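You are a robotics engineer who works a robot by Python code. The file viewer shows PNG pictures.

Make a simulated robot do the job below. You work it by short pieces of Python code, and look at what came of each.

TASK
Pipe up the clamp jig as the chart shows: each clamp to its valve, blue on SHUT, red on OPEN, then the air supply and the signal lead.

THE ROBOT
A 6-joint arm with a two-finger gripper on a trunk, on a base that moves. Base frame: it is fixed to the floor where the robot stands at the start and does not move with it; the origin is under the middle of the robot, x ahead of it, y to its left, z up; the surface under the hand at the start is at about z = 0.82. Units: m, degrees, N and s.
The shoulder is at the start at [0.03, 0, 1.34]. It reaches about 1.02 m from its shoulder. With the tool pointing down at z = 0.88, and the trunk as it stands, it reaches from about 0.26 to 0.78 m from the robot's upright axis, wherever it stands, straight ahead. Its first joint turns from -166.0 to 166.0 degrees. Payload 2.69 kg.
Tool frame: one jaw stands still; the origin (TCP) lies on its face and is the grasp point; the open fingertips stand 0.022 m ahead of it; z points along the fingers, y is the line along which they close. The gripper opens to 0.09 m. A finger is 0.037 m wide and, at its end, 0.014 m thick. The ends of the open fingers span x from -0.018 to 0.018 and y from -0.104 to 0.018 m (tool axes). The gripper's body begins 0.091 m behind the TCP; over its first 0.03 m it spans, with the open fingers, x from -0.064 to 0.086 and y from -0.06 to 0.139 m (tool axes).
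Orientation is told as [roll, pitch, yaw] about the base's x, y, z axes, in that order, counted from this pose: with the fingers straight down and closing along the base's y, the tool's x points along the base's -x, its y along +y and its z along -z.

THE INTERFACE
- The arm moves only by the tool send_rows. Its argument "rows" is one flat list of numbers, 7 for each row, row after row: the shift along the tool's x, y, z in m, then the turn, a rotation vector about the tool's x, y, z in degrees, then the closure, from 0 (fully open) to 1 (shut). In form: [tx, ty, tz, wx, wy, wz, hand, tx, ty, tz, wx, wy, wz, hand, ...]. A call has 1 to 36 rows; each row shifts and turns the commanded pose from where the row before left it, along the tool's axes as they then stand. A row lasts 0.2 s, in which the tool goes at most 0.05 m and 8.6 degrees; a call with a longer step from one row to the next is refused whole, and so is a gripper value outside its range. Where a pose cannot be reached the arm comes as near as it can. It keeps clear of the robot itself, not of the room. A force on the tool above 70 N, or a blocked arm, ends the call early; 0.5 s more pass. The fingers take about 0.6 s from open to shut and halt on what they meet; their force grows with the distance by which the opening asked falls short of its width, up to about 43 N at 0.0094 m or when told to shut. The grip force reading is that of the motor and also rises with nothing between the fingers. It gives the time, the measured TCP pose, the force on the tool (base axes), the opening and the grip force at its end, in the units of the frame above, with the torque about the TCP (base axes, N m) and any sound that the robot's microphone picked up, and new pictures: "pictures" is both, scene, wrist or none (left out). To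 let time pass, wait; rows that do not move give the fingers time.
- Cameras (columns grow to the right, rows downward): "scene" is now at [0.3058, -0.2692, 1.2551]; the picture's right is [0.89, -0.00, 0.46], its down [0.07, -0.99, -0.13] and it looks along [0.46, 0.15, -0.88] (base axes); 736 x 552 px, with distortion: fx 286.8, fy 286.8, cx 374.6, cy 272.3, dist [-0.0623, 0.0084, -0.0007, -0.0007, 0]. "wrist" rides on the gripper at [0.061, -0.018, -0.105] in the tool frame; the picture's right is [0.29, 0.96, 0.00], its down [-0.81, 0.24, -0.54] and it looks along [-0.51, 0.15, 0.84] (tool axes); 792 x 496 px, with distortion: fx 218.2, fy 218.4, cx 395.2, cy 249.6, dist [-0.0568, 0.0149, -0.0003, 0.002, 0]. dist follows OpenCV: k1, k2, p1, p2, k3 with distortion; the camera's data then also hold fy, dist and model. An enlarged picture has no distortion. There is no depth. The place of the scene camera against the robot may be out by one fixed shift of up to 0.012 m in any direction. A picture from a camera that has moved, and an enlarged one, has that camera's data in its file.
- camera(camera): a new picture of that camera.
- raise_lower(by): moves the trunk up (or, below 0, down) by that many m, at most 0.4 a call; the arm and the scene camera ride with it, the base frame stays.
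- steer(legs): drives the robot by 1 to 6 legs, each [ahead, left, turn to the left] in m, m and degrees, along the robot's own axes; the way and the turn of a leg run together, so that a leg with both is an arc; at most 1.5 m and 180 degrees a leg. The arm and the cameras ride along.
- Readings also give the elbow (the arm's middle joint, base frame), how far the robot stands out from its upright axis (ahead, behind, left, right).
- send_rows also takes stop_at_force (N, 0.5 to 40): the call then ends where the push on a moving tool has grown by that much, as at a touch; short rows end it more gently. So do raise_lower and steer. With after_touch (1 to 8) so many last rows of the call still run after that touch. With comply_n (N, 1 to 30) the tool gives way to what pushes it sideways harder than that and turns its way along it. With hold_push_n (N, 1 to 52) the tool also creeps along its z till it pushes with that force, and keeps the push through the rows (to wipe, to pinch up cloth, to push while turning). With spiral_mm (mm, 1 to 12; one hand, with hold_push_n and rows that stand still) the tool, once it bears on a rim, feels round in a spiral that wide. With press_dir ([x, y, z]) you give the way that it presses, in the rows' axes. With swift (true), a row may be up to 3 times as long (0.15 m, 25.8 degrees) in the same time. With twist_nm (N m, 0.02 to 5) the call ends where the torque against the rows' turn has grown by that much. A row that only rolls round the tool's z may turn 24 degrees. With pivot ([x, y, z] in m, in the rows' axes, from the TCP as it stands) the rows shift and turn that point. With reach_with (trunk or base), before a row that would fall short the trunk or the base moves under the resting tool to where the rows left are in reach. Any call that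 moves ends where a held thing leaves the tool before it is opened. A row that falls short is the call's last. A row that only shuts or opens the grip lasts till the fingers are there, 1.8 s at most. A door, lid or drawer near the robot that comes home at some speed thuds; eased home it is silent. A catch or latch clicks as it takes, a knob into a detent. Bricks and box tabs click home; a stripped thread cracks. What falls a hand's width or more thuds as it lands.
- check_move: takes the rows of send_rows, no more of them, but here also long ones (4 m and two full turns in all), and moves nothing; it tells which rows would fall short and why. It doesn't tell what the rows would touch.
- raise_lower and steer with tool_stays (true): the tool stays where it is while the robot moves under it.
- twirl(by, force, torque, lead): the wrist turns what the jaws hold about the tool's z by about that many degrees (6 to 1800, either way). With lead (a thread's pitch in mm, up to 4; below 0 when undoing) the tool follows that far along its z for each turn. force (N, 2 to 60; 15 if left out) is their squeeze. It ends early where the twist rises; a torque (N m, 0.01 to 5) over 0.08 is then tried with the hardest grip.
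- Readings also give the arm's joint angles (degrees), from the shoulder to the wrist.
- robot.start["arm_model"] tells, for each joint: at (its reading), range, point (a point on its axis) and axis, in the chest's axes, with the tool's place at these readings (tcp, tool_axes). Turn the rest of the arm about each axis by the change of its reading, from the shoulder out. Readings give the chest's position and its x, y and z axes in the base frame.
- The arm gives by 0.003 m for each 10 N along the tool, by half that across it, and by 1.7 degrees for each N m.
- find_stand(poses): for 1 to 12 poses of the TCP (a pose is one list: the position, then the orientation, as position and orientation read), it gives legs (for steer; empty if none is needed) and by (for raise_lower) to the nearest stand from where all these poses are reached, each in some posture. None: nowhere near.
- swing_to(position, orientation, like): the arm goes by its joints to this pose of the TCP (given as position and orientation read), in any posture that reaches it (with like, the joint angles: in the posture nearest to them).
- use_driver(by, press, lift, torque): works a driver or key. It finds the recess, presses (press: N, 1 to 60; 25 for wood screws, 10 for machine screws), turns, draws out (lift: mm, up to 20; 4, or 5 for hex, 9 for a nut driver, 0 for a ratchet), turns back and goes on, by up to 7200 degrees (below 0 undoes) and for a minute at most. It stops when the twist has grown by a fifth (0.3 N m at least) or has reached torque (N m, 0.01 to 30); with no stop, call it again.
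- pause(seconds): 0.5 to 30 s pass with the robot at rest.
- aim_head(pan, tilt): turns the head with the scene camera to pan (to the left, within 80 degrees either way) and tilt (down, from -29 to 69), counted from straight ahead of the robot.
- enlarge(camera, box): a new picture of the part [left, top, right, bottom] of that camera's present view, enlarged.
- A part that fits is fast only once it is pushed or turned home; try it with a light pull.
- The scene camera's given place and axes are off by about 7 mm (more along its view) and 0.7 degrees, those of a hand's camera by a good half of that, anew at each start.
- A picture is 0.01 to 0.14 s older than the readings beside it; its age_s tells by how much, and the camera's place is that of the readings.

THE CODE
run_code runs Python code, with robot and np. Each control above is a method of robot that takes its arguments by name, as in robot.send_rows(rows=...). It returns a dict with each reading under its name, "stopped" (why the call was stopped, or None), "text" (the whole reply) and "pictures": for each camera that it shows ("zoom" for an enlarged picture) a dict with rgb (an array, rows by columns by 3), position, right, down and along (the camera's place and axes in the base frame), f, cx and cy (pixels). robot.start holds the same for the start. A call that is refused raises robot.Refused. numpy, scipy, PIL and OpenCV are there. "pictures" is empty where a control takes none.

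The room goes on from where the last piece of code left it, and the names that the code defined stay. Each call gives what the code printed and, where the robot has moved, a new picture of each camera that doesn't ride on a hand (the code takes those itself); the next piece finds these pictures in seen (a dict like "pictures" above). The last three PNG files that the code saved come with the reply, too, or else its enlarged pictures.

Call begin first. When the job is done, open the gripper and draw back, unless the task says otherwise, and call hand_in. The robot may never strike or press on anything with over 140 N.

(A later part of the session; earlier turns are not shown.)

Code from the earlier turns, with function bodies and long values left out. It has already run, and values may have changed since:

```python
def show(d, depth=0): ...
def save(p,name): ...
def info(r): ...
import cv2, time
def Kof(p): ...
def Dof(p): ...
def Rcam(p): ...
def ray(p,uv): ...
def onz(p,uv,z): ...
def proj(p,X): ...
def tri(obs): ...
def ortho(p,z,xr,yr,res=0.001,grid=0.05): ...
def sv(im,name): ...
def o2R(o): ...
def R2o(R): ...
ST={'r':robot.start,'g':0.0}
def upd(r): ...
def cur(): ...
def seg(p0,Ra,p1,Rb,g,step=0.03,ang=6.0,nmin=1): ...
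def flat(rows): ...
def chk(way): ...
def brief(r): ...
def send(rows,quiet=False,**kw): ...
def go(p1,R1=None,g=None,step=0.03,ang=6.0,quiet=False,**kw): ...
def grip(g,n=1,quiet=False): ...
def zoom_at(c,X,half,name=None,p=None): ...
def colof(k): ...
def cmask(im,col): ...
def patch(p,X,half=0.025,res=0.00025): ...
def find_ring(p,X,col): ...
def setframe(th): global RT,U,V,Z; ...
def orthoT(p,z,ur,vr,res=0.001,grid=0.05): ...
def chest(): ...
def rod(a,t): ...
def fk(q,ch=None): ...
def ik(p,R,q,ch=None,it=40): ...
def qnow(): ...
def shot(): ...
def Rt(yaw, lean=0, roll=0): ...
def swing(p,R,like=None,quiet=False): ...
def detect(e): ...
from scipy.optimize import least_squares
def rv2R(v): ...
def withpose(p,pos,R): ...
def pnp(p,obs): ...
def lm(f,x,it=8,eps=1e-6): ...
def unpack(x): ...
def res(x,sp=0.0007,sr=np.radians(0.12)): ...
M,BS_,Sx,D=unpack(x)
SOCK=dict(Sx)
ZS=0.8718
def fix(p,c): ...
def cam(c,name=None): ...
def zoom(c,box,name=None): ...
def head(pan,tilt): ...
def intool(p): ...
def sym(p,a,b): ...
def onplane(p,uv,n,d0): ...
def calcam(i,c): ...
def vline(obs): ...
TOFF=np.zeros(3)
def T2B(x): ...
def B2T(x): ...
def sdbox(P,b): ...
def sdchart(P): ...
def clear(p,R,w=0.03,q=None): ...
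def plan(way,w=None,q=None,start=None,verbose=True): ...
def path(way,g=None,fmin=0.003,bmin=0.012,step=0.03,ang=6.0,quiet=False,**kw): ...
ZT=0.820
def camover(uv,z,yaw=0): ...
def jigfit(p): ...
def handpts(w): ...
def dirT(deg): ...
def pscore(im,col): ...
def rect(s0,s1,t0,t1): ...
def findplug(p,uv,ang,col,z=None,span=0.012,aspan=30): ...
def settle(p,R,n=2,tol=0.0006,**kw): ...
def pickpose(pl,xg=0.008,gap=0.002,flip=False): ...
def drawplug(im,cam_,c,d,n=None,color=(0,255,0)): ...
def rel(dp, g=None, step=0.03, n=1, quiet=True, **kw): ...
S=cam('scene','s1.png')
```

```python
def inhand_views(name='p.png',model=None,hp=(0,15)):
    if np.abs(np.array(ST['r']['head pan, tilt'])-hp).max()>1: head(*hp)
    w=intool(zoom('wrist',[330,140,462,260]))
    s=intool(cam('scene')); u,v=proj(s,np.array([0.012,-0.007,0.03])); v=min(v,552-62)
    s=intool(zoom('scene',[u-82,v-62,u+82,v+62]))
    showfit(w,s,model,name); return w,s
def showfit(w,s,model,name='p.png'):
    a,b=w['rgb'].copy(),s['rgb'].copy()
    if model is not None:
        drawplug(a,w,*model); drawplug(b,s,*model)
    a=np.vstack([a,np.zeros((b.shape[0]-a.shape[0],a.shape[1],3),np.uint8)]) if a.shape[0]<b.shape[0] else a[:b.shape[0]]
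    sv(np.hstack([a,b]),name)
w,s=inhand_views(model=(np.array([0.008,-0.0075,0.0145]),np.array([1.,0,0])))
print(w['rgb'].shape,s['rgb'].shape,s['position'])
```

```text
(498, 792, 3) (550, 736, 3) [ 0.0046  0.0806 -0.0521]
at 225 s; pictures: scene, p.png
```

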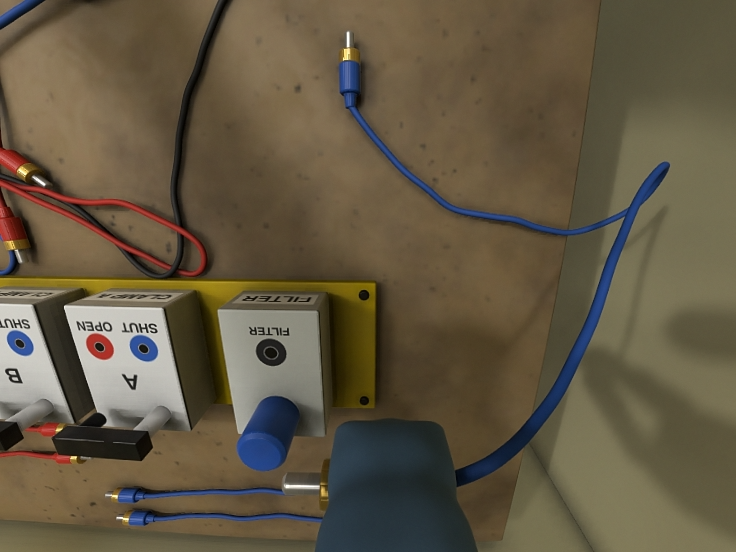

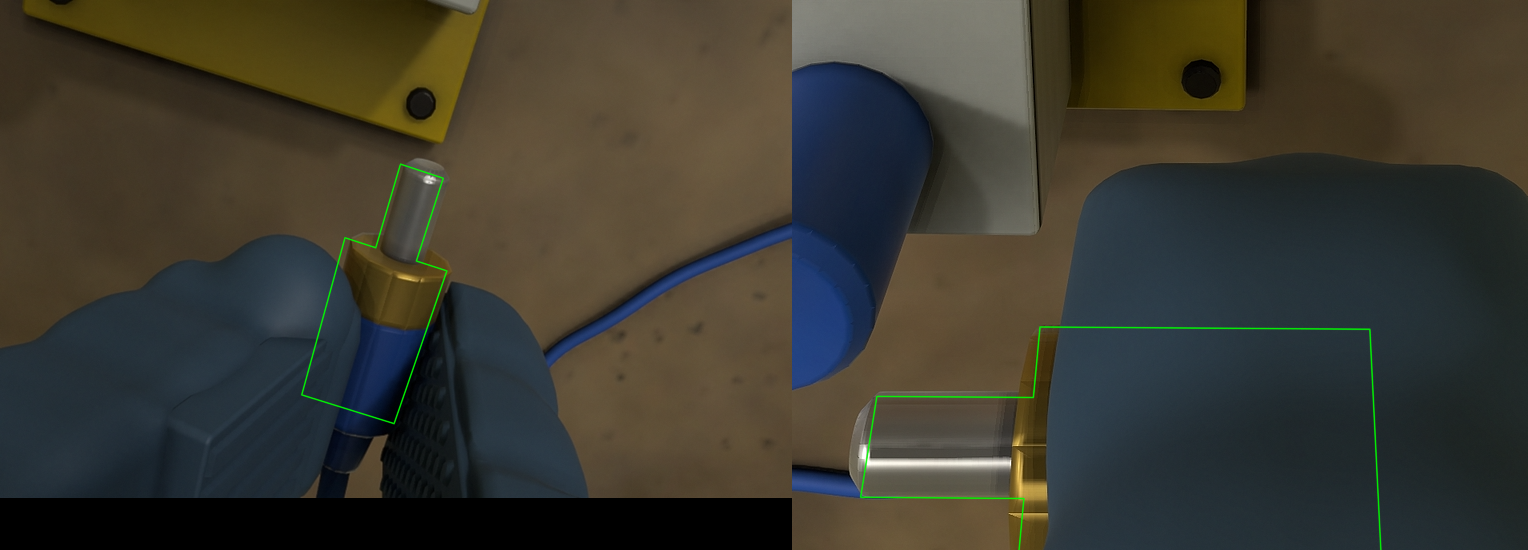

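```python
GP=np.array([0.0065,-0.007,0.0145])
def pivpose(E,hang,psi,phi,sgn=1,depth=0.005,L=0.024,back=0.0,G=None):
    G=GP*[sgn,1,1] if G is None else G
    h=dirT(hang); R=Rt(hang+(180 if sgn>0 else 0),sgn*phi)
    C=T2B((E[0],E[1],ZS-depth))-(0.003+back)*h
    d=np.sin(np.radians(psi))*h-np.cos(np.radians(psi))*Z
    return C-L*d-R@G,R
E=(0.692,0.265)
p,R=pivpose(E,-90,65,25,back=0.006)
path([(p+[0,0,0.05],R),(p+[0,0,0.015],R)],step=0.015,ang=4)
print(settle(p+[0,0,0.015],R,n=1,tol=0.0015))
rel([0,0,-0.015],step=0.005,stop_at_force=5,quiet=False)
grip(0.90,2)
ims=[zoom('wrist',[300,120,500,280])['rgb']]
CMD=[p,R]
def chain(poses,g,step=0.003,ang=3,**kw):
    rows=[];p,R=CMD
    for q,Q in poses: rows+=seg(p,R,q,Q,g,step,ang);p,R=q,Q
    CMD[:]=[p,R]; return send(rows,**kw)
r=chain([pivpose(E,-90,s,25) for s in (65,60,55,50,45)],0.90,stop_at_force=20)
ims.append(zoom('wrist',[300,120,500,280])['rgb'])
sv(np.hstack(ims),'p.png')
```

```text
plan: fingers {'knob': 0.023, 'FILb': 0.025} body {'knob': 0.061, 'barA': 0.072} lim 50 q5 32 jump 10 err 0.0000 [ -24   48    0   97   46   32 -105]
clock: 227.6 | position: [0.7332, 0.136, 0.9046] | orientation: [0.1, -24.8, 76.9] | force: [-0.7, 0.5, -0.6] | wrist_torque: [-0.04, 0.04, -0.01] | width: 0.0097 | gripper_force: 37.3 | joint angles: [-24.7, 48.4, 0.0, 97.0, 46.1, 31.9, -104.0] | joints allow a turn about the tool's z of: [270.0, -70.0]
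[ 0.0003 -0.0007 -0.0003]
clock: 229.4 | position: [0.7345, 0.1381, 0.8941] | orientation: [0.2, -25.4, 77.4] | force: [0.0, -0.2, -0.1] | wrist_torque: [-0.02, 0.0, 0.01] | width: 0.0097 | gripper_force: 37.8 | joint angles: [-24.7, 49.7, 0.0, 96.6, 47.7, 31.7, -106.2] | joints allow a turn about the tool's z of: [280.0, -60.0]
clock: 230.0 | position: [0.7344, 0.1382, 0.8946] | orientation: [-0.3, -25.2, 77.7] | force: [0.3, 0.2, 0.1] | mean force: [0.01, -0.19, -0.44] | wrist_torque: [0.0, 0.0, -0.01] | width: 0.0105 | gripper_force: 7.1 | joint angles: [-24.8, 49.5, 0.0, 96.9, 48.0, 31.2, -106.6] | joints allow a turn about the tool's z of: [280.0, -60.0]
clock: 231.8 | position: [0.7318, 0.1282, 0.9006] | orientation: [-0.2, -25.3, 77.6] | force: [0.3, 0.5, 0.6] | wrist_torque: [0.03, 0.01, 0.03] | width: 0.01 | gripper_force: 6.7 | joint angles: [-23.8, 48.6, 0.0, 97.8, 47.9, 31.6, -107.3] | joints allow a turn about the tool's z of: [280.0, -60.0]
at 232 s; pictures: scene, p.png
```

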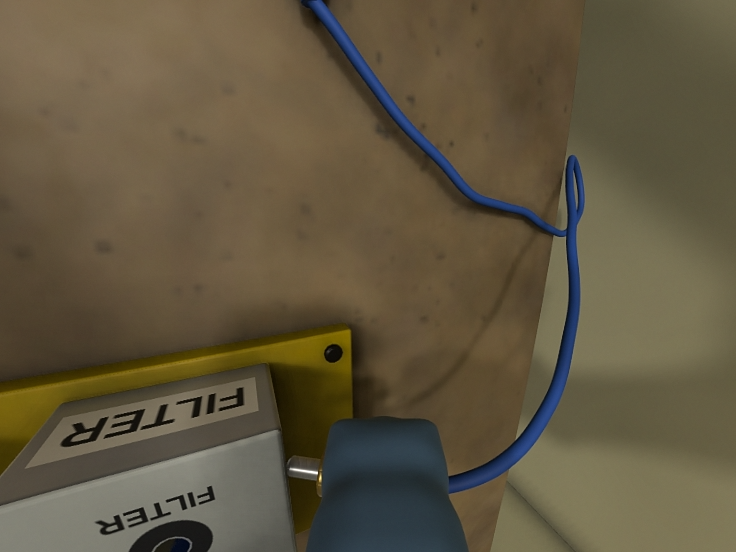

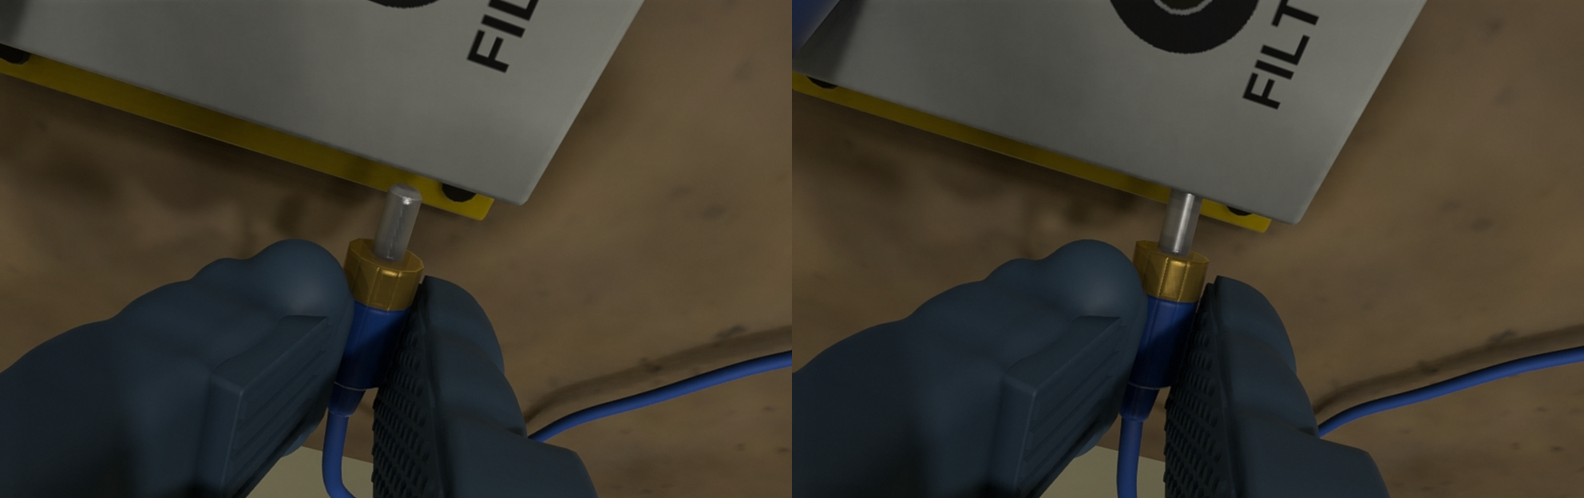

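```python
r=chain([pivpose(E,-90,s,25) for s in (40,35,30,25,20)],0.90,stop_at_force=20)
ims=[zoom('wrist',[300,120,500,280])['rgb']]
cam('scene','s1.png')
r=chain([pivpose(E,-90,s,25) for s in (15,10,5,0)],0.90,stop_at_force=20)
ims.append(zoom('wrist',[300,120,500,280])['rgb'])
sv(np.hstack(ims),'p.png')
```

```text
clock: 233.1 | position: [0.7303, 0.1203, 0.9048] | orientation: [-0.3, -25.2, 77.6] | force: [0.5, 0.6, -0.5] | wrist_torque: [0.02, 0.0, 0.0] | width: 0.0095 | gripper_force: 4.8 | joint angles: [-23.0, 47.7, 0.0, 98.6, 47.6, 32.0, -107.8] | joints allow a turn about the tool's z of: [280.0, -60.0]
clock: 234.4 | position: [0.7276, 0.1112, 0.9081] | orientation: [-0.2, -25.2, 77.6] | force: [-0.4, 0.7, -0.7] | wrist_torque: [0.0, 0.0, 0.0] | width: 0.0095 | gripper_force: 3.1 | joint angles: [-22.2, 47.2, 0.0, 99.3, 47.6, 32.2, -108.6] | joints allow a turn about the tool's z of: [280.0, -60.0]
at 234 s; pictures: scene, s1.png, p.png
```

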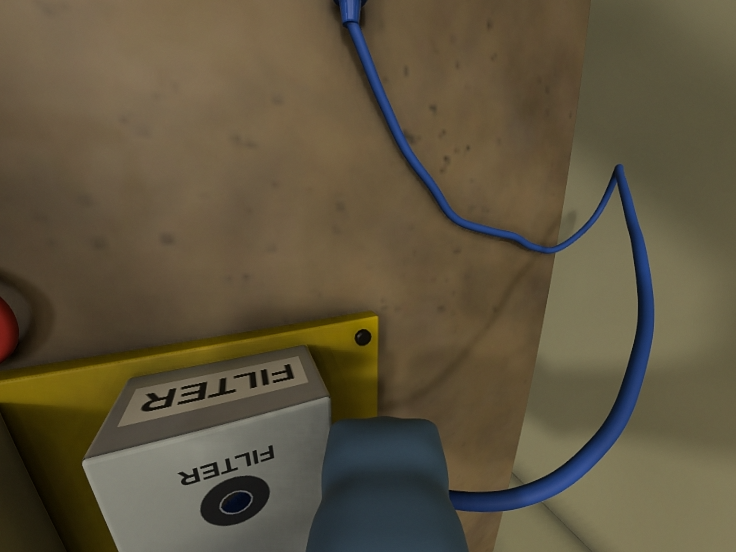

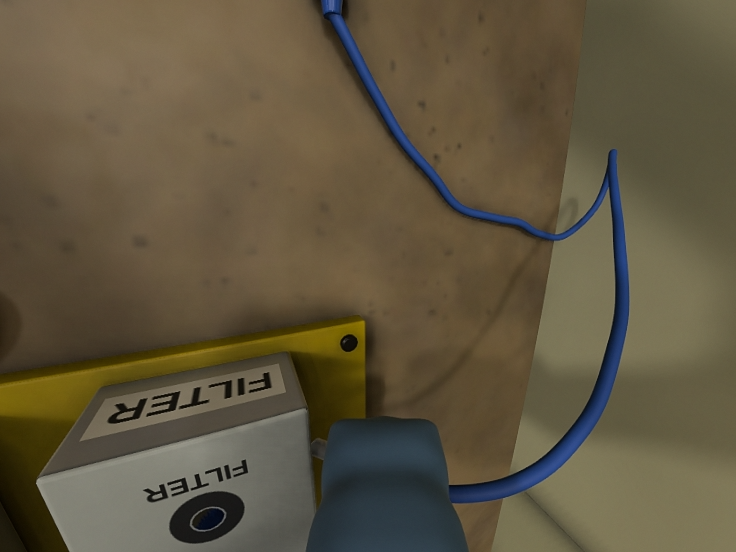

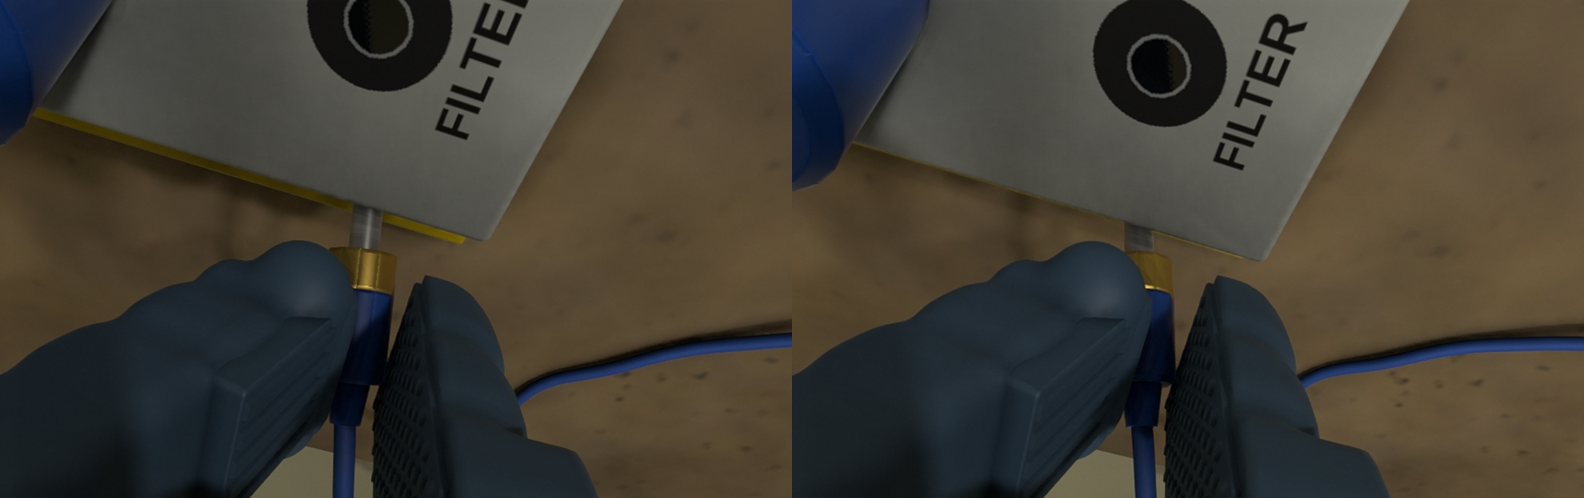

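```python
a=zoom('wrist',[300,120,500,280])
grip(1.0,2)
w=intool(zoom('wrist',[320,140,470,270],'z1.png'))
head(18,22)
s=intool(cam('scene','z2.png'))
print(s['position'])
for P in [(0,0,0),(0,0,.022),(0,0,.045),(0,-.007,.045),(0.015,-.007,.04),(0,-.007,0),(0,-.007,-.02)]: print(P,proj(w,np.array(P)),proj(s,np.array(P)))
```

```text
clock: 235.5 | position: [0.7276, 0.1111, 0.9076] | orientation: [-0.2, -25.2, 77.6] | force: [0.4, -0.1, -0.2] | mean force: [-0.18, 0.58, -0.51] | wrist_torque: [-0.01, 0.0, -0.01] | width: 0.0 | gripper_force: 33.2 | joint angles: [-22.2, 47.3, 0.0, 99.2, 47.5, 32.2, -108.4] | joints allow a turn about the tool's z of: [280.0, -60.0] | stopped in row 2: the held thing left the tool; the commanded pose is now the measured one
[ 0.0362  0.0676 -0.0604]
(0, 0, 0) [407.9294 409.2791] [585.5994 451.5219]
(0, 0, 0.022) [406.2095 343.1115] [564.1292 389.9645]
(0, 0, 0.045) [404.8311 290.0823] [548.8907 347.586 ]
(0, -0.007, 0.045) [370.7782 280.6934] [544.5732 362.0763]
(0.015, -0.007, 0.04) [392.2001 217.6409] [505.9341 362.9772]
(0, -0.007, 0) [363.4443 398.0568] [577.2145 469.0799]
(0, -0.007, -0.02) [358.51   477.0194] [603.8131 559.6913]
at 237 s; pictures: scene, z1.png, z2.png
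```

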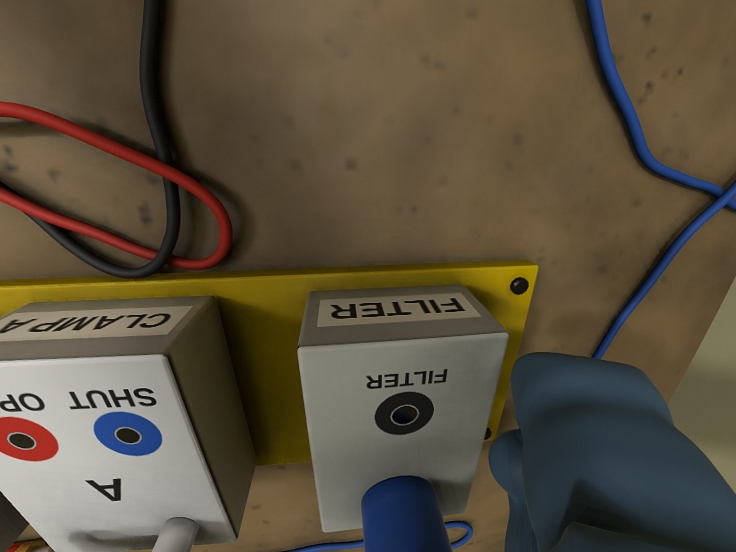

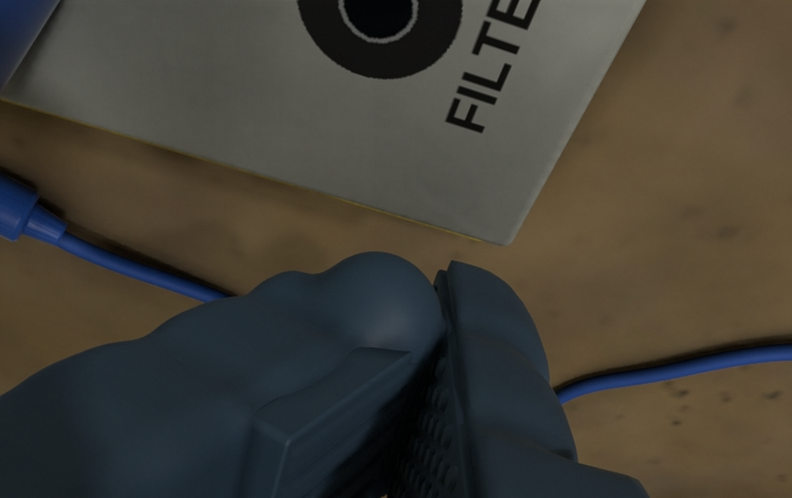

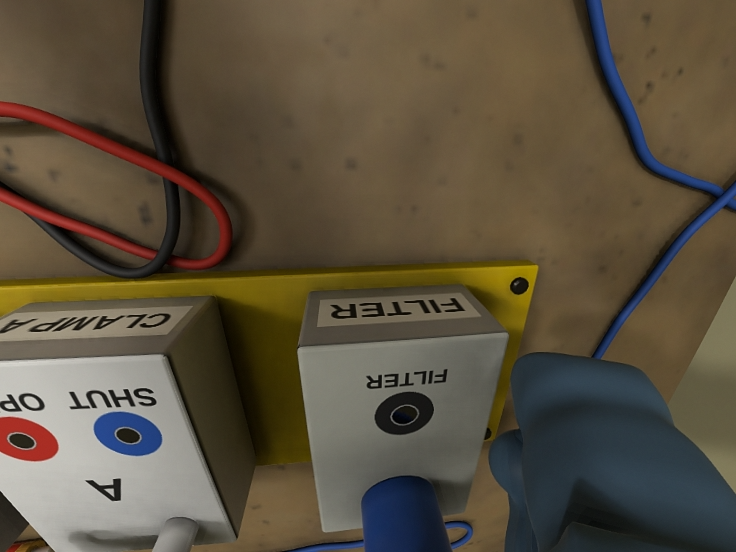

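```python
at=intool(a)
def ringpts(c,d,s,r,n=24):
    e1=np.cross(d,[0,1,0]);e1/=np.linalg.norm(e1);e2=np.cross(d,e1);t=np.linspace(0,2*np.pi,n)
    return c+s*d+r*(np.outer(np.cos(t),e1)+np.outer(np.sin(t),e2))
def dvec(a_,b_): return np.array([np.sin(a_)*np.cos(b_),np.sin(b_),np.cos(a_)*np.cos(b_)])
def drawplug(im,cm,c,d,color=(0,255,0),k=1):
    for s,r in((-.022,.0035),(-.013,.0073),(.005,.0073),(.013,.0073),(.013,.003),(.025,.003)):
        cv2.polylines(im,[np.round(k*proj(cm,ringpts(c,d,s,r))*8).astype(np.int32)],False,color,1,cv2.LINE_AA,3)
def near(cm,c,d,s,r):
    v=cm['position']-(c+s*d); n=v-d*(v@d); n/=np.linalg.norm(n); return c+s*d+r*n
def fitpts(cm,obs,x0):
    def f(x):
        c=x[:3];d=dvec(x[3],x[4]); return np.concatenate([proj(cm,near(cm,c,d,s,r))-np.array(uv) for s,r,uv in obs]+[[(x[1]+0.007)/0.001]])
    s=least_squares(f,x0,x_scale=[.001]*3+[.05]*2); return s.x,np.round(s.fun,1)
out=[]
for im,obs in((ims[0],[(.013,.0073,(367,253)),(.005,.0073,(364,292)),(-.013,.0073,(355,384)),(-.022,.0035,(345,426))]),(ims[1],[(.013,.0073,(347,253)),(.005,.0073,(350,291)),(-.013,.0073,(352,383)),(-.022,.0035,(351,427))])):
    for a0 in(0.3,1.0):
        x,e=fitpts(at,obs,[0.005,-0.007,0.02,a0,0]); print(x[:3],np.degrees(x[3:]),e)
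    im=cv2.resize(im,None,fx=2,fy=2); drawplug(im,at,x[:3],dvec(*x[3:]),k=2); out.append(im[350:950,500:1000])
sv(np.hstack(out),'p.png')
```

```text
[ 0.0038 -0.0075  0.0203] [59.6289 -7.231 ] [ 1.2 -0.4 -0.7  0.9 -2.6 -0.9  2.1  0.4 -0.5]
[ 0.0038 -0.0075  0.0203] [59.6289 -7.231 ] [ 1.2 -0.4 -0.7  0.9 -2.6 -0.9  2.1  0.4 -0.5]
[ 0.0026 -0.0094  0.0208] [ 54.9699 -14.9336] [ 1.2 -0.6 -0.9  1.3 -0.9 -0.8  1.1  0.2 -2.4]
[ 0.0026 -0.0094  0.0208] [ 54.9699 -14.9336] [ 1.2 -0.6 -0.9  1.3 -0.9 -0.8  1.1  0.2 -2.4]
at 237 s; pictures: p.png
```

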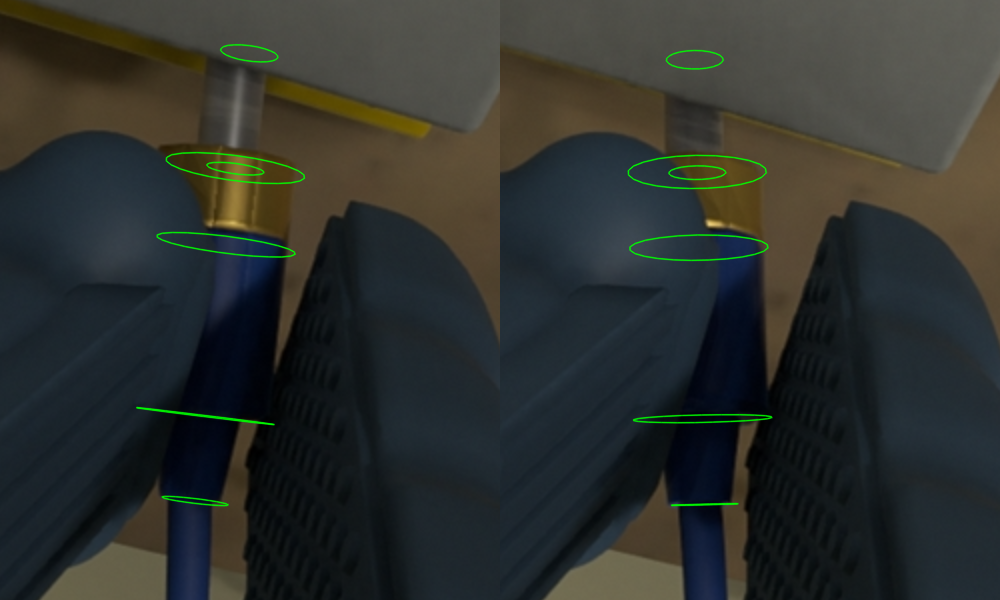

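```python
head(0,0)
p,R=cur(); path([(p+[0,0,0.04],R),(T2B((0.69,0.272,0.93)),Rt(0))],g=0.87,quiet=True)
OV=cam('scene','s1.png')
def touch(dmax=0.03,f=3,d=(0,0,-1),step=0.001):
    r=rel(np.array(d,float)*dmax,step=step,stop_at_force=f); assert r['stopped'],'no touch'
    return best()
def best():
    # tool pose from the reading and the head camera's own reading
    p,R=cur(); return p
path([(T2B((0.69,0.272,ZS+0.030)),Rt(0))],quiet=True,step=0.01)
p=touch(0.03); print(B2T(p),p[2]-ZS,ST['r']['width'],ST['r']['wrist_torque'])
zoom('wrist',[320,140,470,270],'z1.png')
rel([0,0,0.02],step=0.01)
path([(T2B((0.69,0.245,ZS+0.030)),Rt(0))],quiet=True,step=0.01)
p=touch(0.03); print(B2T(p),p[2]-ZS)
rel([0,0,0.04],step=0.01);
```

```text
clock: 247.8 | position: [0.732, 0.1146, 0.8855] | orientation: [0.1, -0.1, -12.6] | force: [-0.6, 0.2, 1.9] | wrist_torque: [-0.03, -0.02, -0.01] | width: 0.0115 | gripper_force: 0.1 | joint angles: [-31.0, 51.9, 0.0, 88.4, 0.2, 39.3, 31.1] | joints allow a turn about the tool's z of: [140.0, -200.0] | stopped in row 18: the force on the tool changed by as much as was asked; the commanded pose now lies on the row's line, as far along as the tool got
[0.6888 0.2729 0.8855] 0.013699999999999934 0.0115 [-0.03, -0.02, -0.01]
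clock: 252.3 | position: [0.7268, 0.0876, 0.8943] | orientation: [0.1, 0.2, -12.7] | force: [-0.8, -0.6, 1.4] | wrist_torque: [-0.02, -0.04, 0.0] | width: 0.0118 | gripper_force: 0.1 | joint angles: [-28.8, 49.9, 0.0, 91.1, 0.2, 38.9, 28.9] | joints allow a turn about the tool's z of: [140.0, -200.0] | stopped in row 11: the force on the tool changed by as much as was asked; the commanded pose now lies on the row's line, as far along as the tool got
[0.6897 0.2454 0.8943] 0.022499999999999964
at 253 s; pictures: scene, s1.png, z1.png
```

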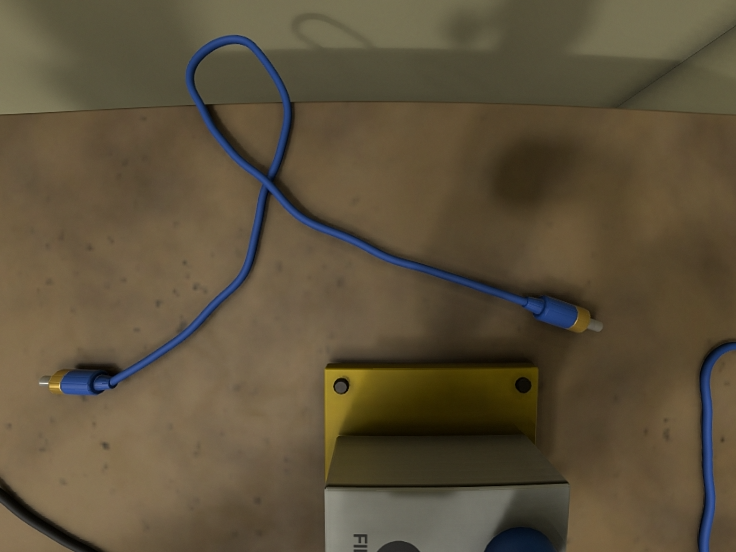

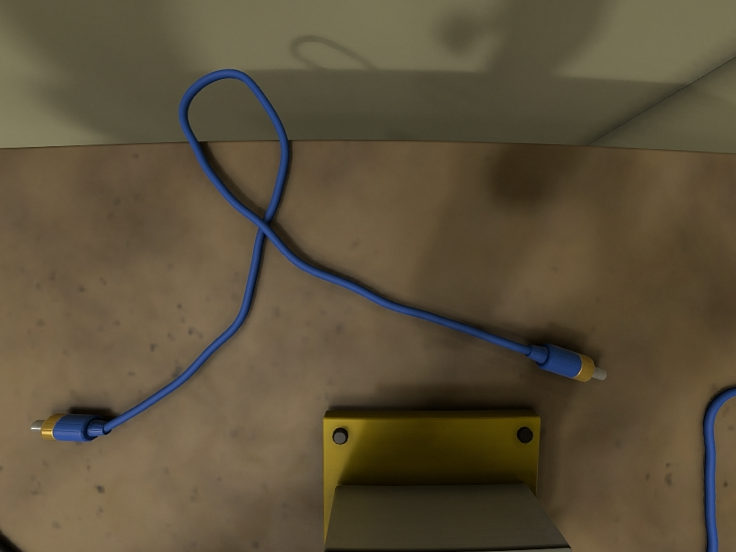

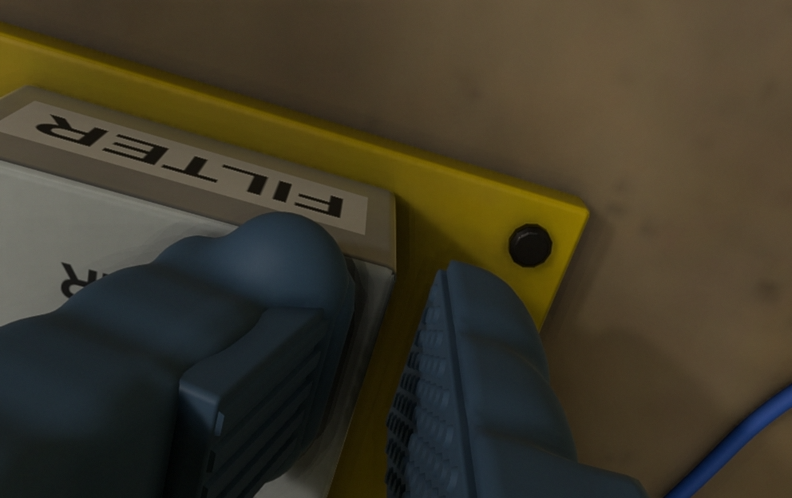

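```python
RB=0.0073
def survey(uv,yaw,z=0.96,name=None):
    p,R=camover(uv,z,yaw); return p,R
def look_plug(uv,ang,col,span=0.014,aspan=30,z=None):
    S=cam('scene'); X=T2B((*uv,ZT+RB)); dist=np.linalg.norm(X-S['position'])
    Zp=zoom_at('scene',X,float(np.clip(0.075*287/dist,62,200)),None,S)
    return findplug(Zp,uv,ang,col,span=span,aspan=aspan,z=z)
def pickpose(pl,xg=0.006,gap=0.002,flip=False,rho=15,dz=0.0008):
    R=Rt(pl['ang']+(0 if flip else 180),0,rho); r=np.radians(rho)
    zc=0.0225-(RB+(RB+gap)*np.sin(r))/np.cos(r)
    c=T2B((*pl['uv'],ZT+RB+dz))
    return c-R@np.array([-xg if flip else xg,-(RB+gap),zc]),R
def wcam(p):
    t,R=cur(); return withpose(p,t+R@M['w'][0],R@M['w'][1])
def pick(pl,col,xg=0.006,gap=0.002,flip=False,rho=15,g0=0.75,via=[],refine=True,lift=0.03):
    p,R=pickpose(pl,xg,gap,flip,rho)
    path(via+[(p+[0,0,0.08],R),(p+[0,0,0.028],R)],g=g0,step=0.02,ang=6)
    w=wcam(zoom('wrist',[290,130,470,290])); ims=[pl['im']]
    if refine:
        pl2=findplug(w,pl['uv'],pl['ang'],col,span=0.004,aspan=0); d=pl2['uv']-pl['uv']; ims.append(pl2['im'])
        print('wrist re-find',np.round(d*1e3,1),round(pl2['ang']-pl['ang'],1),round(pl2['score'],2))
        if pl2['score']>0.7 and np.linalg.norm(d)<0.005: p=p+T2B((*d,0))-TOFF
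    t,_=cur(); e=p-t; rel([e[0],e[1],-0.005])
    r=rel([0,0,e[2]+0.005+0.003],step=0.003,stop_at_force=3)
    if not r['stopped']: r=rel([0,0,-0.008],step=0.0006,stop_at_force=3)
    h=cur()[0][2]-p[2]+0.0008; print('touch height over the bench %.4f'%h)
    a=zoom('wrist',[300,140,480,290])['rgb']
    if abs(h)>0.003:
        sv(np.hstack([np.vstack([ims[-1],np.zeros((98,400,3),np.uint8)])[:498],a]),'p.png'); raise RuntimeError('touch off')
    rel([0,0,0.0004]); grip(0.88,1,quiet=True); grip(1.0,2,quiet=True); w0=ST['r']['width']
    rel([0,0,lift],step=0.008); print('width',w0,ST['r']['width'],ST['r']['gripper_force'])
    b=zoom('wrist',[300,140,480,290])['rgb']
    sv(np.hstack([cv2.resize(i,(300,300)) for i in ims[-1:]]+[cv2.resize(i[:,150:648],(300,300)) for i in (a,b)]),'p.png')
print(B2T(onz(OV,(68,428),ZT+RB)),B2T(onz(OV,(570,362),ZT+RB)))
path([(cur()[0]+[0,0,0.04],Rt(0)),camover((0.53,0.29),0.96,0)],quiet=True)
pl=look_plug(B2T(onz(OV,(68,428),ZT+RB))[:2],180,'b'); print(pl['uv'],pl['ang'],pl['score'])
pick(pl,'b')
```

```text
[0.5101 0.2919 0.8273] [0.8078 0.3351 0.8273]
[0.5122 0.2905] 187.12854048839256 0.8934596180915833
plan: fingers {'table': 0.024, 'plate': 0.125} body {'table': 0.121, 'FILb': 0.131} lim 22 q5 17 jump 5 err 0.0000 [-37  42   0 119  50  17 -18]
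clock: 257.9 | position: [0.571, 0.1752, 0.8681] | orientation: [14.8, 0.1, -5.9] | force: [-0.7, -0.2, -0.4] | wrist_torque: [0.01, -0.02, -0.01] | width: 0.0221 | gripper_force: 0.1 | joint angles: [-37.8, 42.4, 0.0, 119.0, 50.2, 16.4, -17.1] | joints allow a turn about the tool's z of: [190.0, -150.0]
wrist re-find [0.7 0.3] 0.8 0.77
clock: 262.6 | position: [0.5721, 0.1756, 0.8435] | orientation: [14.8, 0.1, -5.9] | force: [0.4, 0.8, 0.8] | wrist_torque: [-0.03, 0.03, -0.04] | width: 0.0217 | gripper_force: 0.1 | joint angles: [-38.0, 45.9, 0.0, 117.9, 57.1, 14.9, -24.1] | joints allow a turn about the tool's z of: [200.0, -150.0] | stopped in row 10: the force on the tool changed by as much as was asked; the commanded pose now lies on the row's line, as far along as the tool got
touch height over the bench 0.0018
width 0.011 0.011 39.1
at 266 s; pictures: scene, p.png
```

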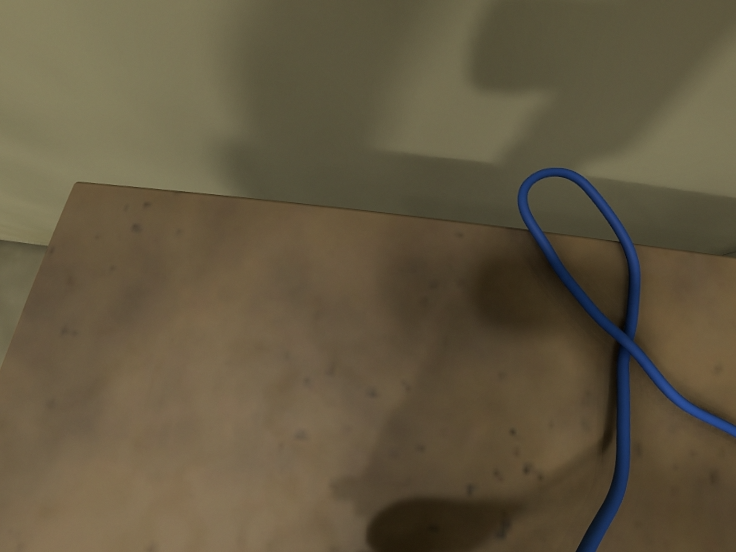

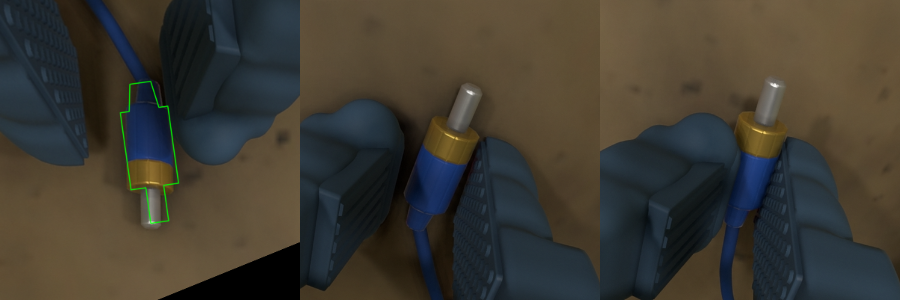

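```python
R=Rt(90); p=T2B((0.670,0.24,ZS+0.030))
path([(cur()[0]+[0,0,0.07],Rt(20)),(p+[0,0,0.04],R),(p,R)],step=0.015,ang=5)
def ringoff(c='wrist'):
    # where the rings seem to be, less where they are (the hand stands off by the negative of this)
    w=wcam(cam('wrist')); o=jigfit(w); t=cur()[0]
    ks=sorted(o,key=lambda k:np.linalg.norm(SOCK[k]-t))[:3]
    return (np.mean([o[k] for k in ks],0) if ks else np.zeros(3)),{k:np.round(o[k]@RT*1e3,1)[:2].tolist() for k in ks}
o,ks=ringoff(); print(ks); e=p-(cur()[0]-o); print(e)
rel([e[0],e[1],0])
t=touch(0.015,f=3,step=0.0007); print('contact',t[2]-ZS)
grip(0.90,2)
ims=[zoom('wrist',[300,140,480,290])['rgb'][:,200:600]]
for i in range(9):
    r=rel([0,0,-0.0012],step=0.0006,stop_at_force=25); r=send([[0]*6+[ST['g']]]*2,quiet=True)
    print(round(cur()[0][2]-ZS,4),r['width'],r['gripper_force'],r['mean force'])
    if i in(3,): ims.append(zoom('wrist',[300,140,480,290])['rgb'][:,200:600])
    if r['mean force'][2]>28: break
ims.append(zoom('wrist',[300,140,480,290])['rgb'][:,200:600])
sv(np.hstack(ims),'p.png')
```

```text
plan: fingers {'FILb': 0.011, 'knob': 0.023} body {'knob': 0.085, 'barA': 0.1} lim 29 q5 19 jump 14 err 0.0001 [-29  47   0  96   0  37 -61]
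clock: 271.2 | position: [0.7063, 0.0858, 0.9007] | orientation: [-0.3, -0.1, 77.6] | force: [0.5, 0.1, 0.7] | wrist_torque: [-0.01, -0.01, 0.04] | width: 0.011 | gripper_force: 39.3 | joint angles: [-29.3, 47.0, 0.0, 96.2, -0.1, 36.3, -60.7] | joints allow a turn about the tool's z of: [230.0, -110.0]
{}
[0.0001 0.0008 0.0011]
clock: 274.8 | position: [0.7082, 0.0871, 0.8945] | orientation: [-0.3, -0.1, 77.5] | force: [-0.2, 0.5, 1.5] | wrist_torque: [0.01, 0.0, 0.0] | width: 0.011 | gripper_force: 39.2 | joint angles: [-29.4, 48.0, 0.0, 95.6, -0.1, 36.0, -60.6] | joints allow a turn about the tool's z of: [230.0, -110.0] | stopped in row 14: the force on the tool changed by as much as was asked; the commanded pose now lies on the row's line, as far along as the tool got
contact 0.022699999999999942
clock: 275.4 | position: [0.7081, 0.0869, 0.8948] | orientation: [0.3, -0.1, 77.5] | force: [0.1, 0.9, 2.0] | mean force: [-0.11, 0.0, 1.0] | wrist_torque: [0.01, -0.03, -0.02] | width: 0.0113 | gripper_force: 10.9 | joint angles: [-29.3, 48.1, 0.0, 95.2, 0.3, 36.7, -61.0] | joints allow a turn about the tool's z of: [230.0, -110.0]
0.0229 0.0113 10.9 [-0.28, -0.08, 4.21]
0.0229 0.0113 11.0 [-0.94, -0.12, 6.31]
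0.0229 0.0113 10.6 [-1.48, -0.03, 8.73]
0.0228 0.0113 10.3 [-2.34, -2.49, 11.24]
0.0228 0.0113 9.7 [-1.9, -0.19, 14.12]
0.0228 0.0109 9.6 [-3.27, -0.36, 18.34]
0.0227 0.0109 9.7 [-1.62, 1.55, 20.23]
0.0227 0.0109 10.0 [-1.95, -0.65, 22.65]
0.0218 0.0109 9.2 [-2.33, -0.7, 24.78]
at 285 s; pictures: scene, p.png
```

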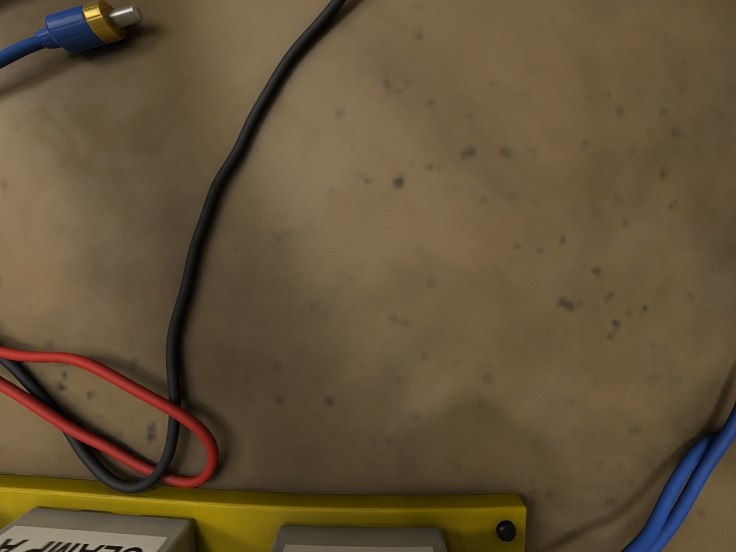

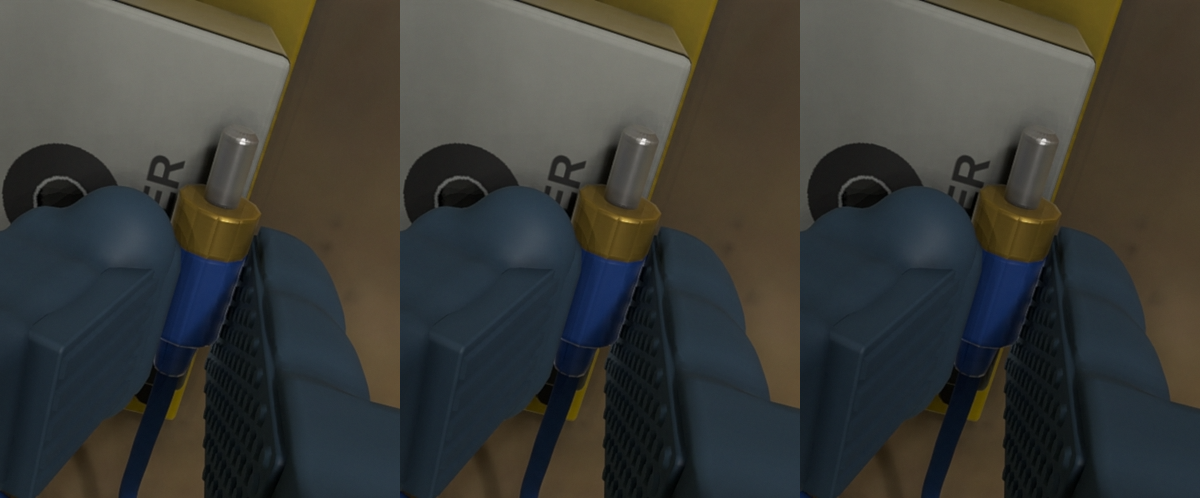

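```python
rel([0,0,0.014],step=0.003)
rel(-0.003*U,step=0.002); print(B2T(cur()[0]),ST['r']['force'])
t=touch(0.012,f=3,step=0.0007); print('contact',B2T(t),t[2]-ZS)
ims=[zoom('wrist',[300,140,480,290])['rgb'][:,200:600]]
if t[2]-ZS<0.022:
  for i in range(10):
    r=rel([0,0,-0.0018],step=0.0006,stop_at_force=25); r=send([[0]*6+[ST['g']]]*2,quiet=True)
    print(round(cur()[0][2]-ZS,4),r['width'],r['gripper_force'],r['mean force'])
    if i in(4,): ims.append(zoom('wrist',[300,140,480,290])['rgb'][:,200:600])
    if r['mean force'][2]>28 or cur()[0][2]-ZS<0.0142: break
ims.append(zoom('wrist',[300,140,480,290])['rgb'][:,200:600])
sv(np.hstack(ims),'p.png')
```

```text
[0.6695 0.24   0.8987] [0.8, 1.3, 0.0]
clock: 289.2 | position: [0.7045, 0.0874, 0.8951] | orientation: [0.2, -0.1, 77.6] | force: [0.0, 0.0, 1.6] | wrist_torque: [0.02, -0.05, -0.01] | width: 0.0112 | gripper_force: 10.6 | joint angles: [-29.4, 47.9, 0.0, 95.7, 0.3, 36.4, -60.8] | joints allow a turn about the tool's z of: [230.0, -110.0] | stopped in row 6: the force on the tool changed by as much as was asked; the commanded pose now lies on the row's line, as far along as the tool got
contact [0.668  0.2403 0.8951] 0.023299999999999987
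at 289 s; pictures: scene, p.png
```

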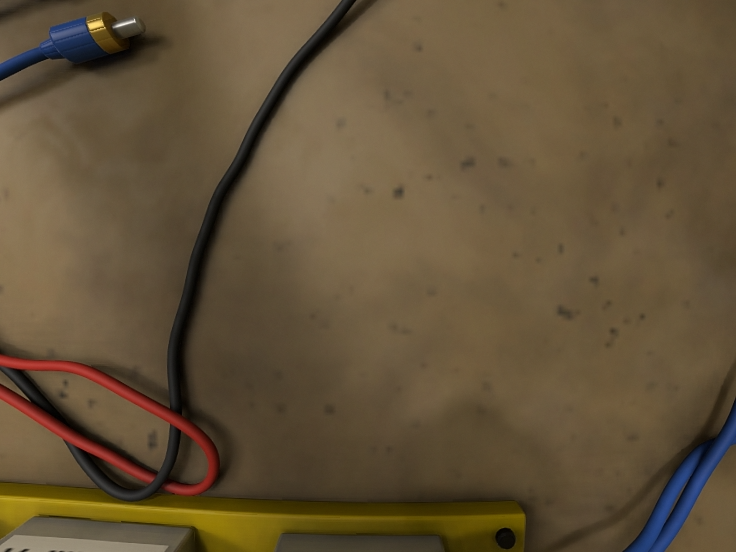

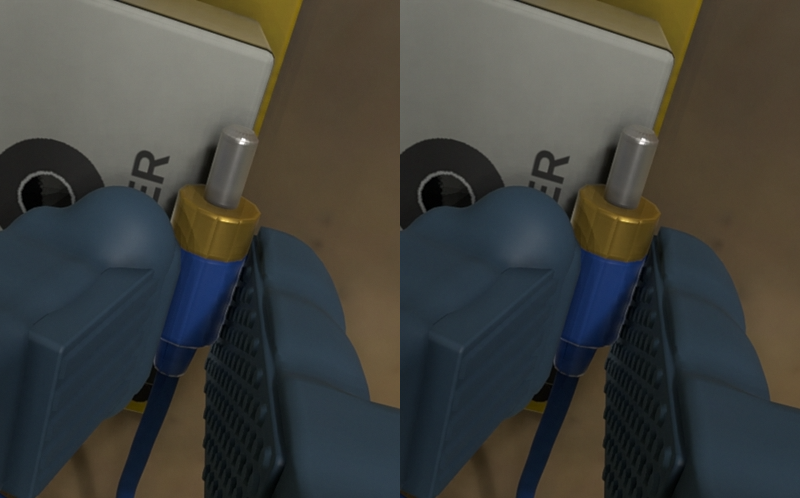

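```python
rel([0,0,0.002]); rel(0.0015*U)
t=touch(0.008,f=3,step=0.0007); print('contact',B2T(t),t[2]-ZS)
rel([0,0,-0.003],n=2)
r=rel([0,0,-0.004],g=0.84,n=2); r=send([[0]*6+[ST['g']]]*2,quiet=True); print(round(cur()[0][2]-ZS,4),r['width'],r['gripper_force'],r['mean force'],r['stopped'])
ims=[zoom('wrist',[300,140,480,290])['rgb'][:,200:600]]
r=rel([0,0,-0.003],step=0.001,stop_at_force=4); r=send([[0]*6+[ST['g']]]*2,quiet=True); print(round(cur()[0][2]-ZS,4),r['width'],r['gripper_force'],r['mean force'],r['stopped'])
ims.append(zoom('wrist',[300,140,480,290])['rgb'][:,200:600])
grip(0.89,2)
ims.append(zoom('wrist',[300,140,480,290])['rgb'][:,200:600])
sv(np.hstack(ims),'p.png')
```

```text
clock: 292.4 | position: [0.7073, 0.0878, 0.8933] | orientation: [0.3, -0.1, 77.6] | force: [0.3, 0.0, 0.8] | wrist_torque: [0.03, 0.01, 0.01] | width: 0.0112 | gripper_force: 10.9 | joint angles: [-29.3, 48.0, 0.0, 95.4, 0.3, 36.6, -60.9] | joints allow a turn about the tool's z of: [230.0, -110.0] | stopped in row 8: the force on the tool changed by as much as was asked; the commanded pose now lies on the row's line, as far along as the tool got
contact [0.6706 0.2413 0.8933] 0.021499999999999964
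0.0158 0.0139 1.5 [0.3, -0.37, 0.13] None
clock: 296.0 | position: [0.7068, 0.0878, 0.8871] | orientation: [0.1, 0.0, 77.6] | force: [0.0, 0.3, 1.5] | wrist_torque: [0.01, -0.04, 0.03] | width: 0.0139 | gripper_force: 0.7 | joint angles: [-29.4, 48.8, 0.0, 95.3, 0.0, 35.8, -60.6] | joints allow a turn about the tool's z of: [230.0, -110.0] | stopped in row 3: the force on the tool changed by as much as was asked; the commanded pose now lies on the row's line, as far along as the tool got
0.0153 0.0139 0.9 [-0.27, 0.06, 1.68] None
clock: 297.4 | position: [0.707, 0.0876, 0.887] | orientation: [0.1, -0.2, 77.6] | force: [0.5, -0.5, 1.0] | mean force: [0.37, -0.27, 1.54] | wrist_torque: [0.03, -0.03, -0.01] | width: 0.0135 | gripper_force: 14.2 | joint angles: [-29.3, 48.8, 0.0, 95.3, 0.3, 35.7, -60.9] | joints allow a turn about the tool's z of: [230.0, -110.0]
at 297 s; pictures: scene, p.png
```

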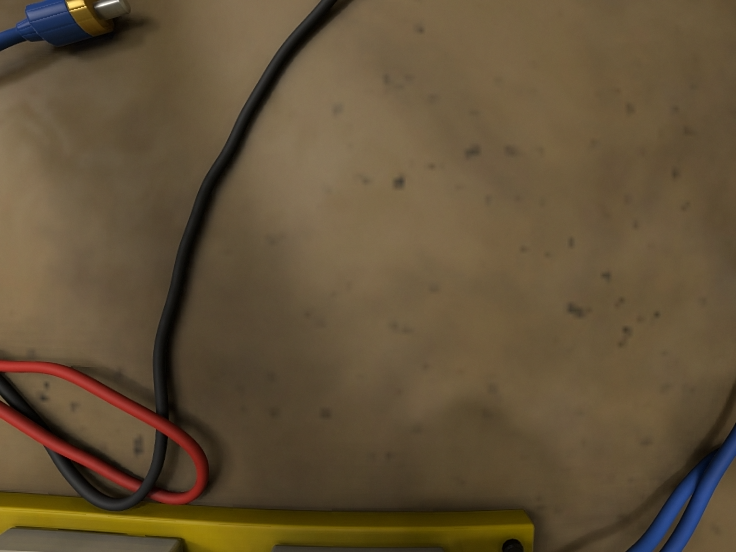

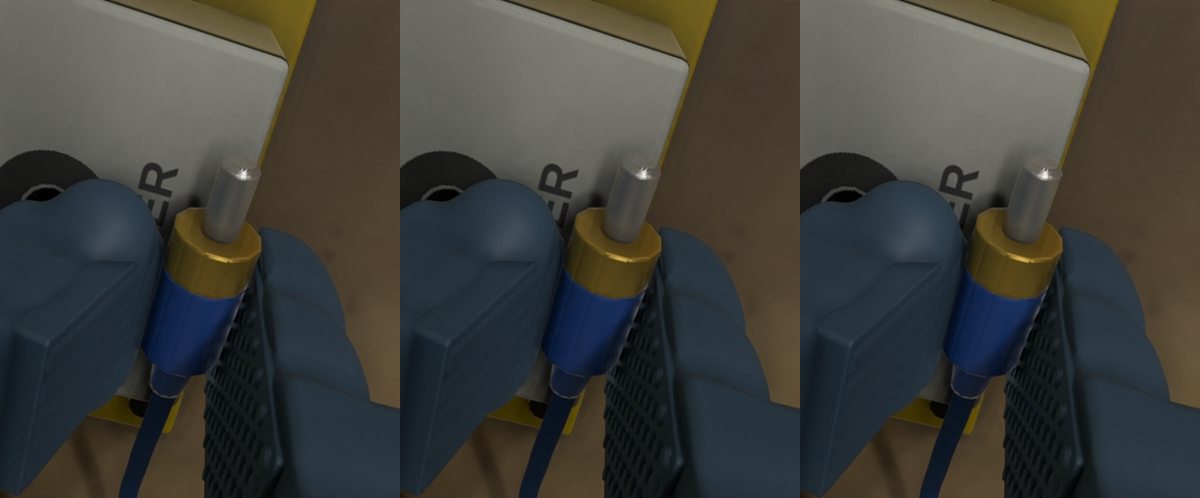

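```python
rel([0,0,0.012],step=0.004); rel(-0.01*U+0.05*V+[0,0,0.02],step=0.01)
def views(model=None,hp=(0,15),look=(0.012,-0.007,0.03),name='p.png'):
    if np.abs(np.array(ST['r']['head pan, tilt'])-hp).max()>1: head(*hp)
    w=intool(zoom('wrist',[326,160,458,243]))
    s=intool(cam('scene')); u,v=proj(s,np.array(look)); v=min(v,552-75)
    s=intool(zoom('scene',[u-100,v-75,u+100,v+75]))
    VW.update(w=w,s=s); showfit(model,name)
VW={}
def showfit(model=None,name='p.png'):
    a,b=VW['w']['rgb'].copy(),VW['s']['rgb'].copy()
    if model is not None: drawplug(a,VW['w'],*model); drawplug(b,VW['s'],*model)
    sv(np.hstack([a[:,200:600],b[:498]]),name)
views((np.array([0.006,-0.007,0.0075]),np.array([1.,0,0])),look=(0.012,-0.007,0.01)); brief(ST['r'])
```

```text
clock: 301.2 | position: [0.7076, 0.1378, 0.919] | orientation: [0.2, -0.1, 77.6] | force: [-1.0, -0.3, -0.3] | wrist_torque: [-0.03, 0.02, -0.01] | width: 0.0135 | gripper_force: 14.9 | joint angles: [-33.9, 47.3, 0.0, 91.7, 0.3, 40.9, -56.3]
at 301 s; pictures: scene, p.png
```

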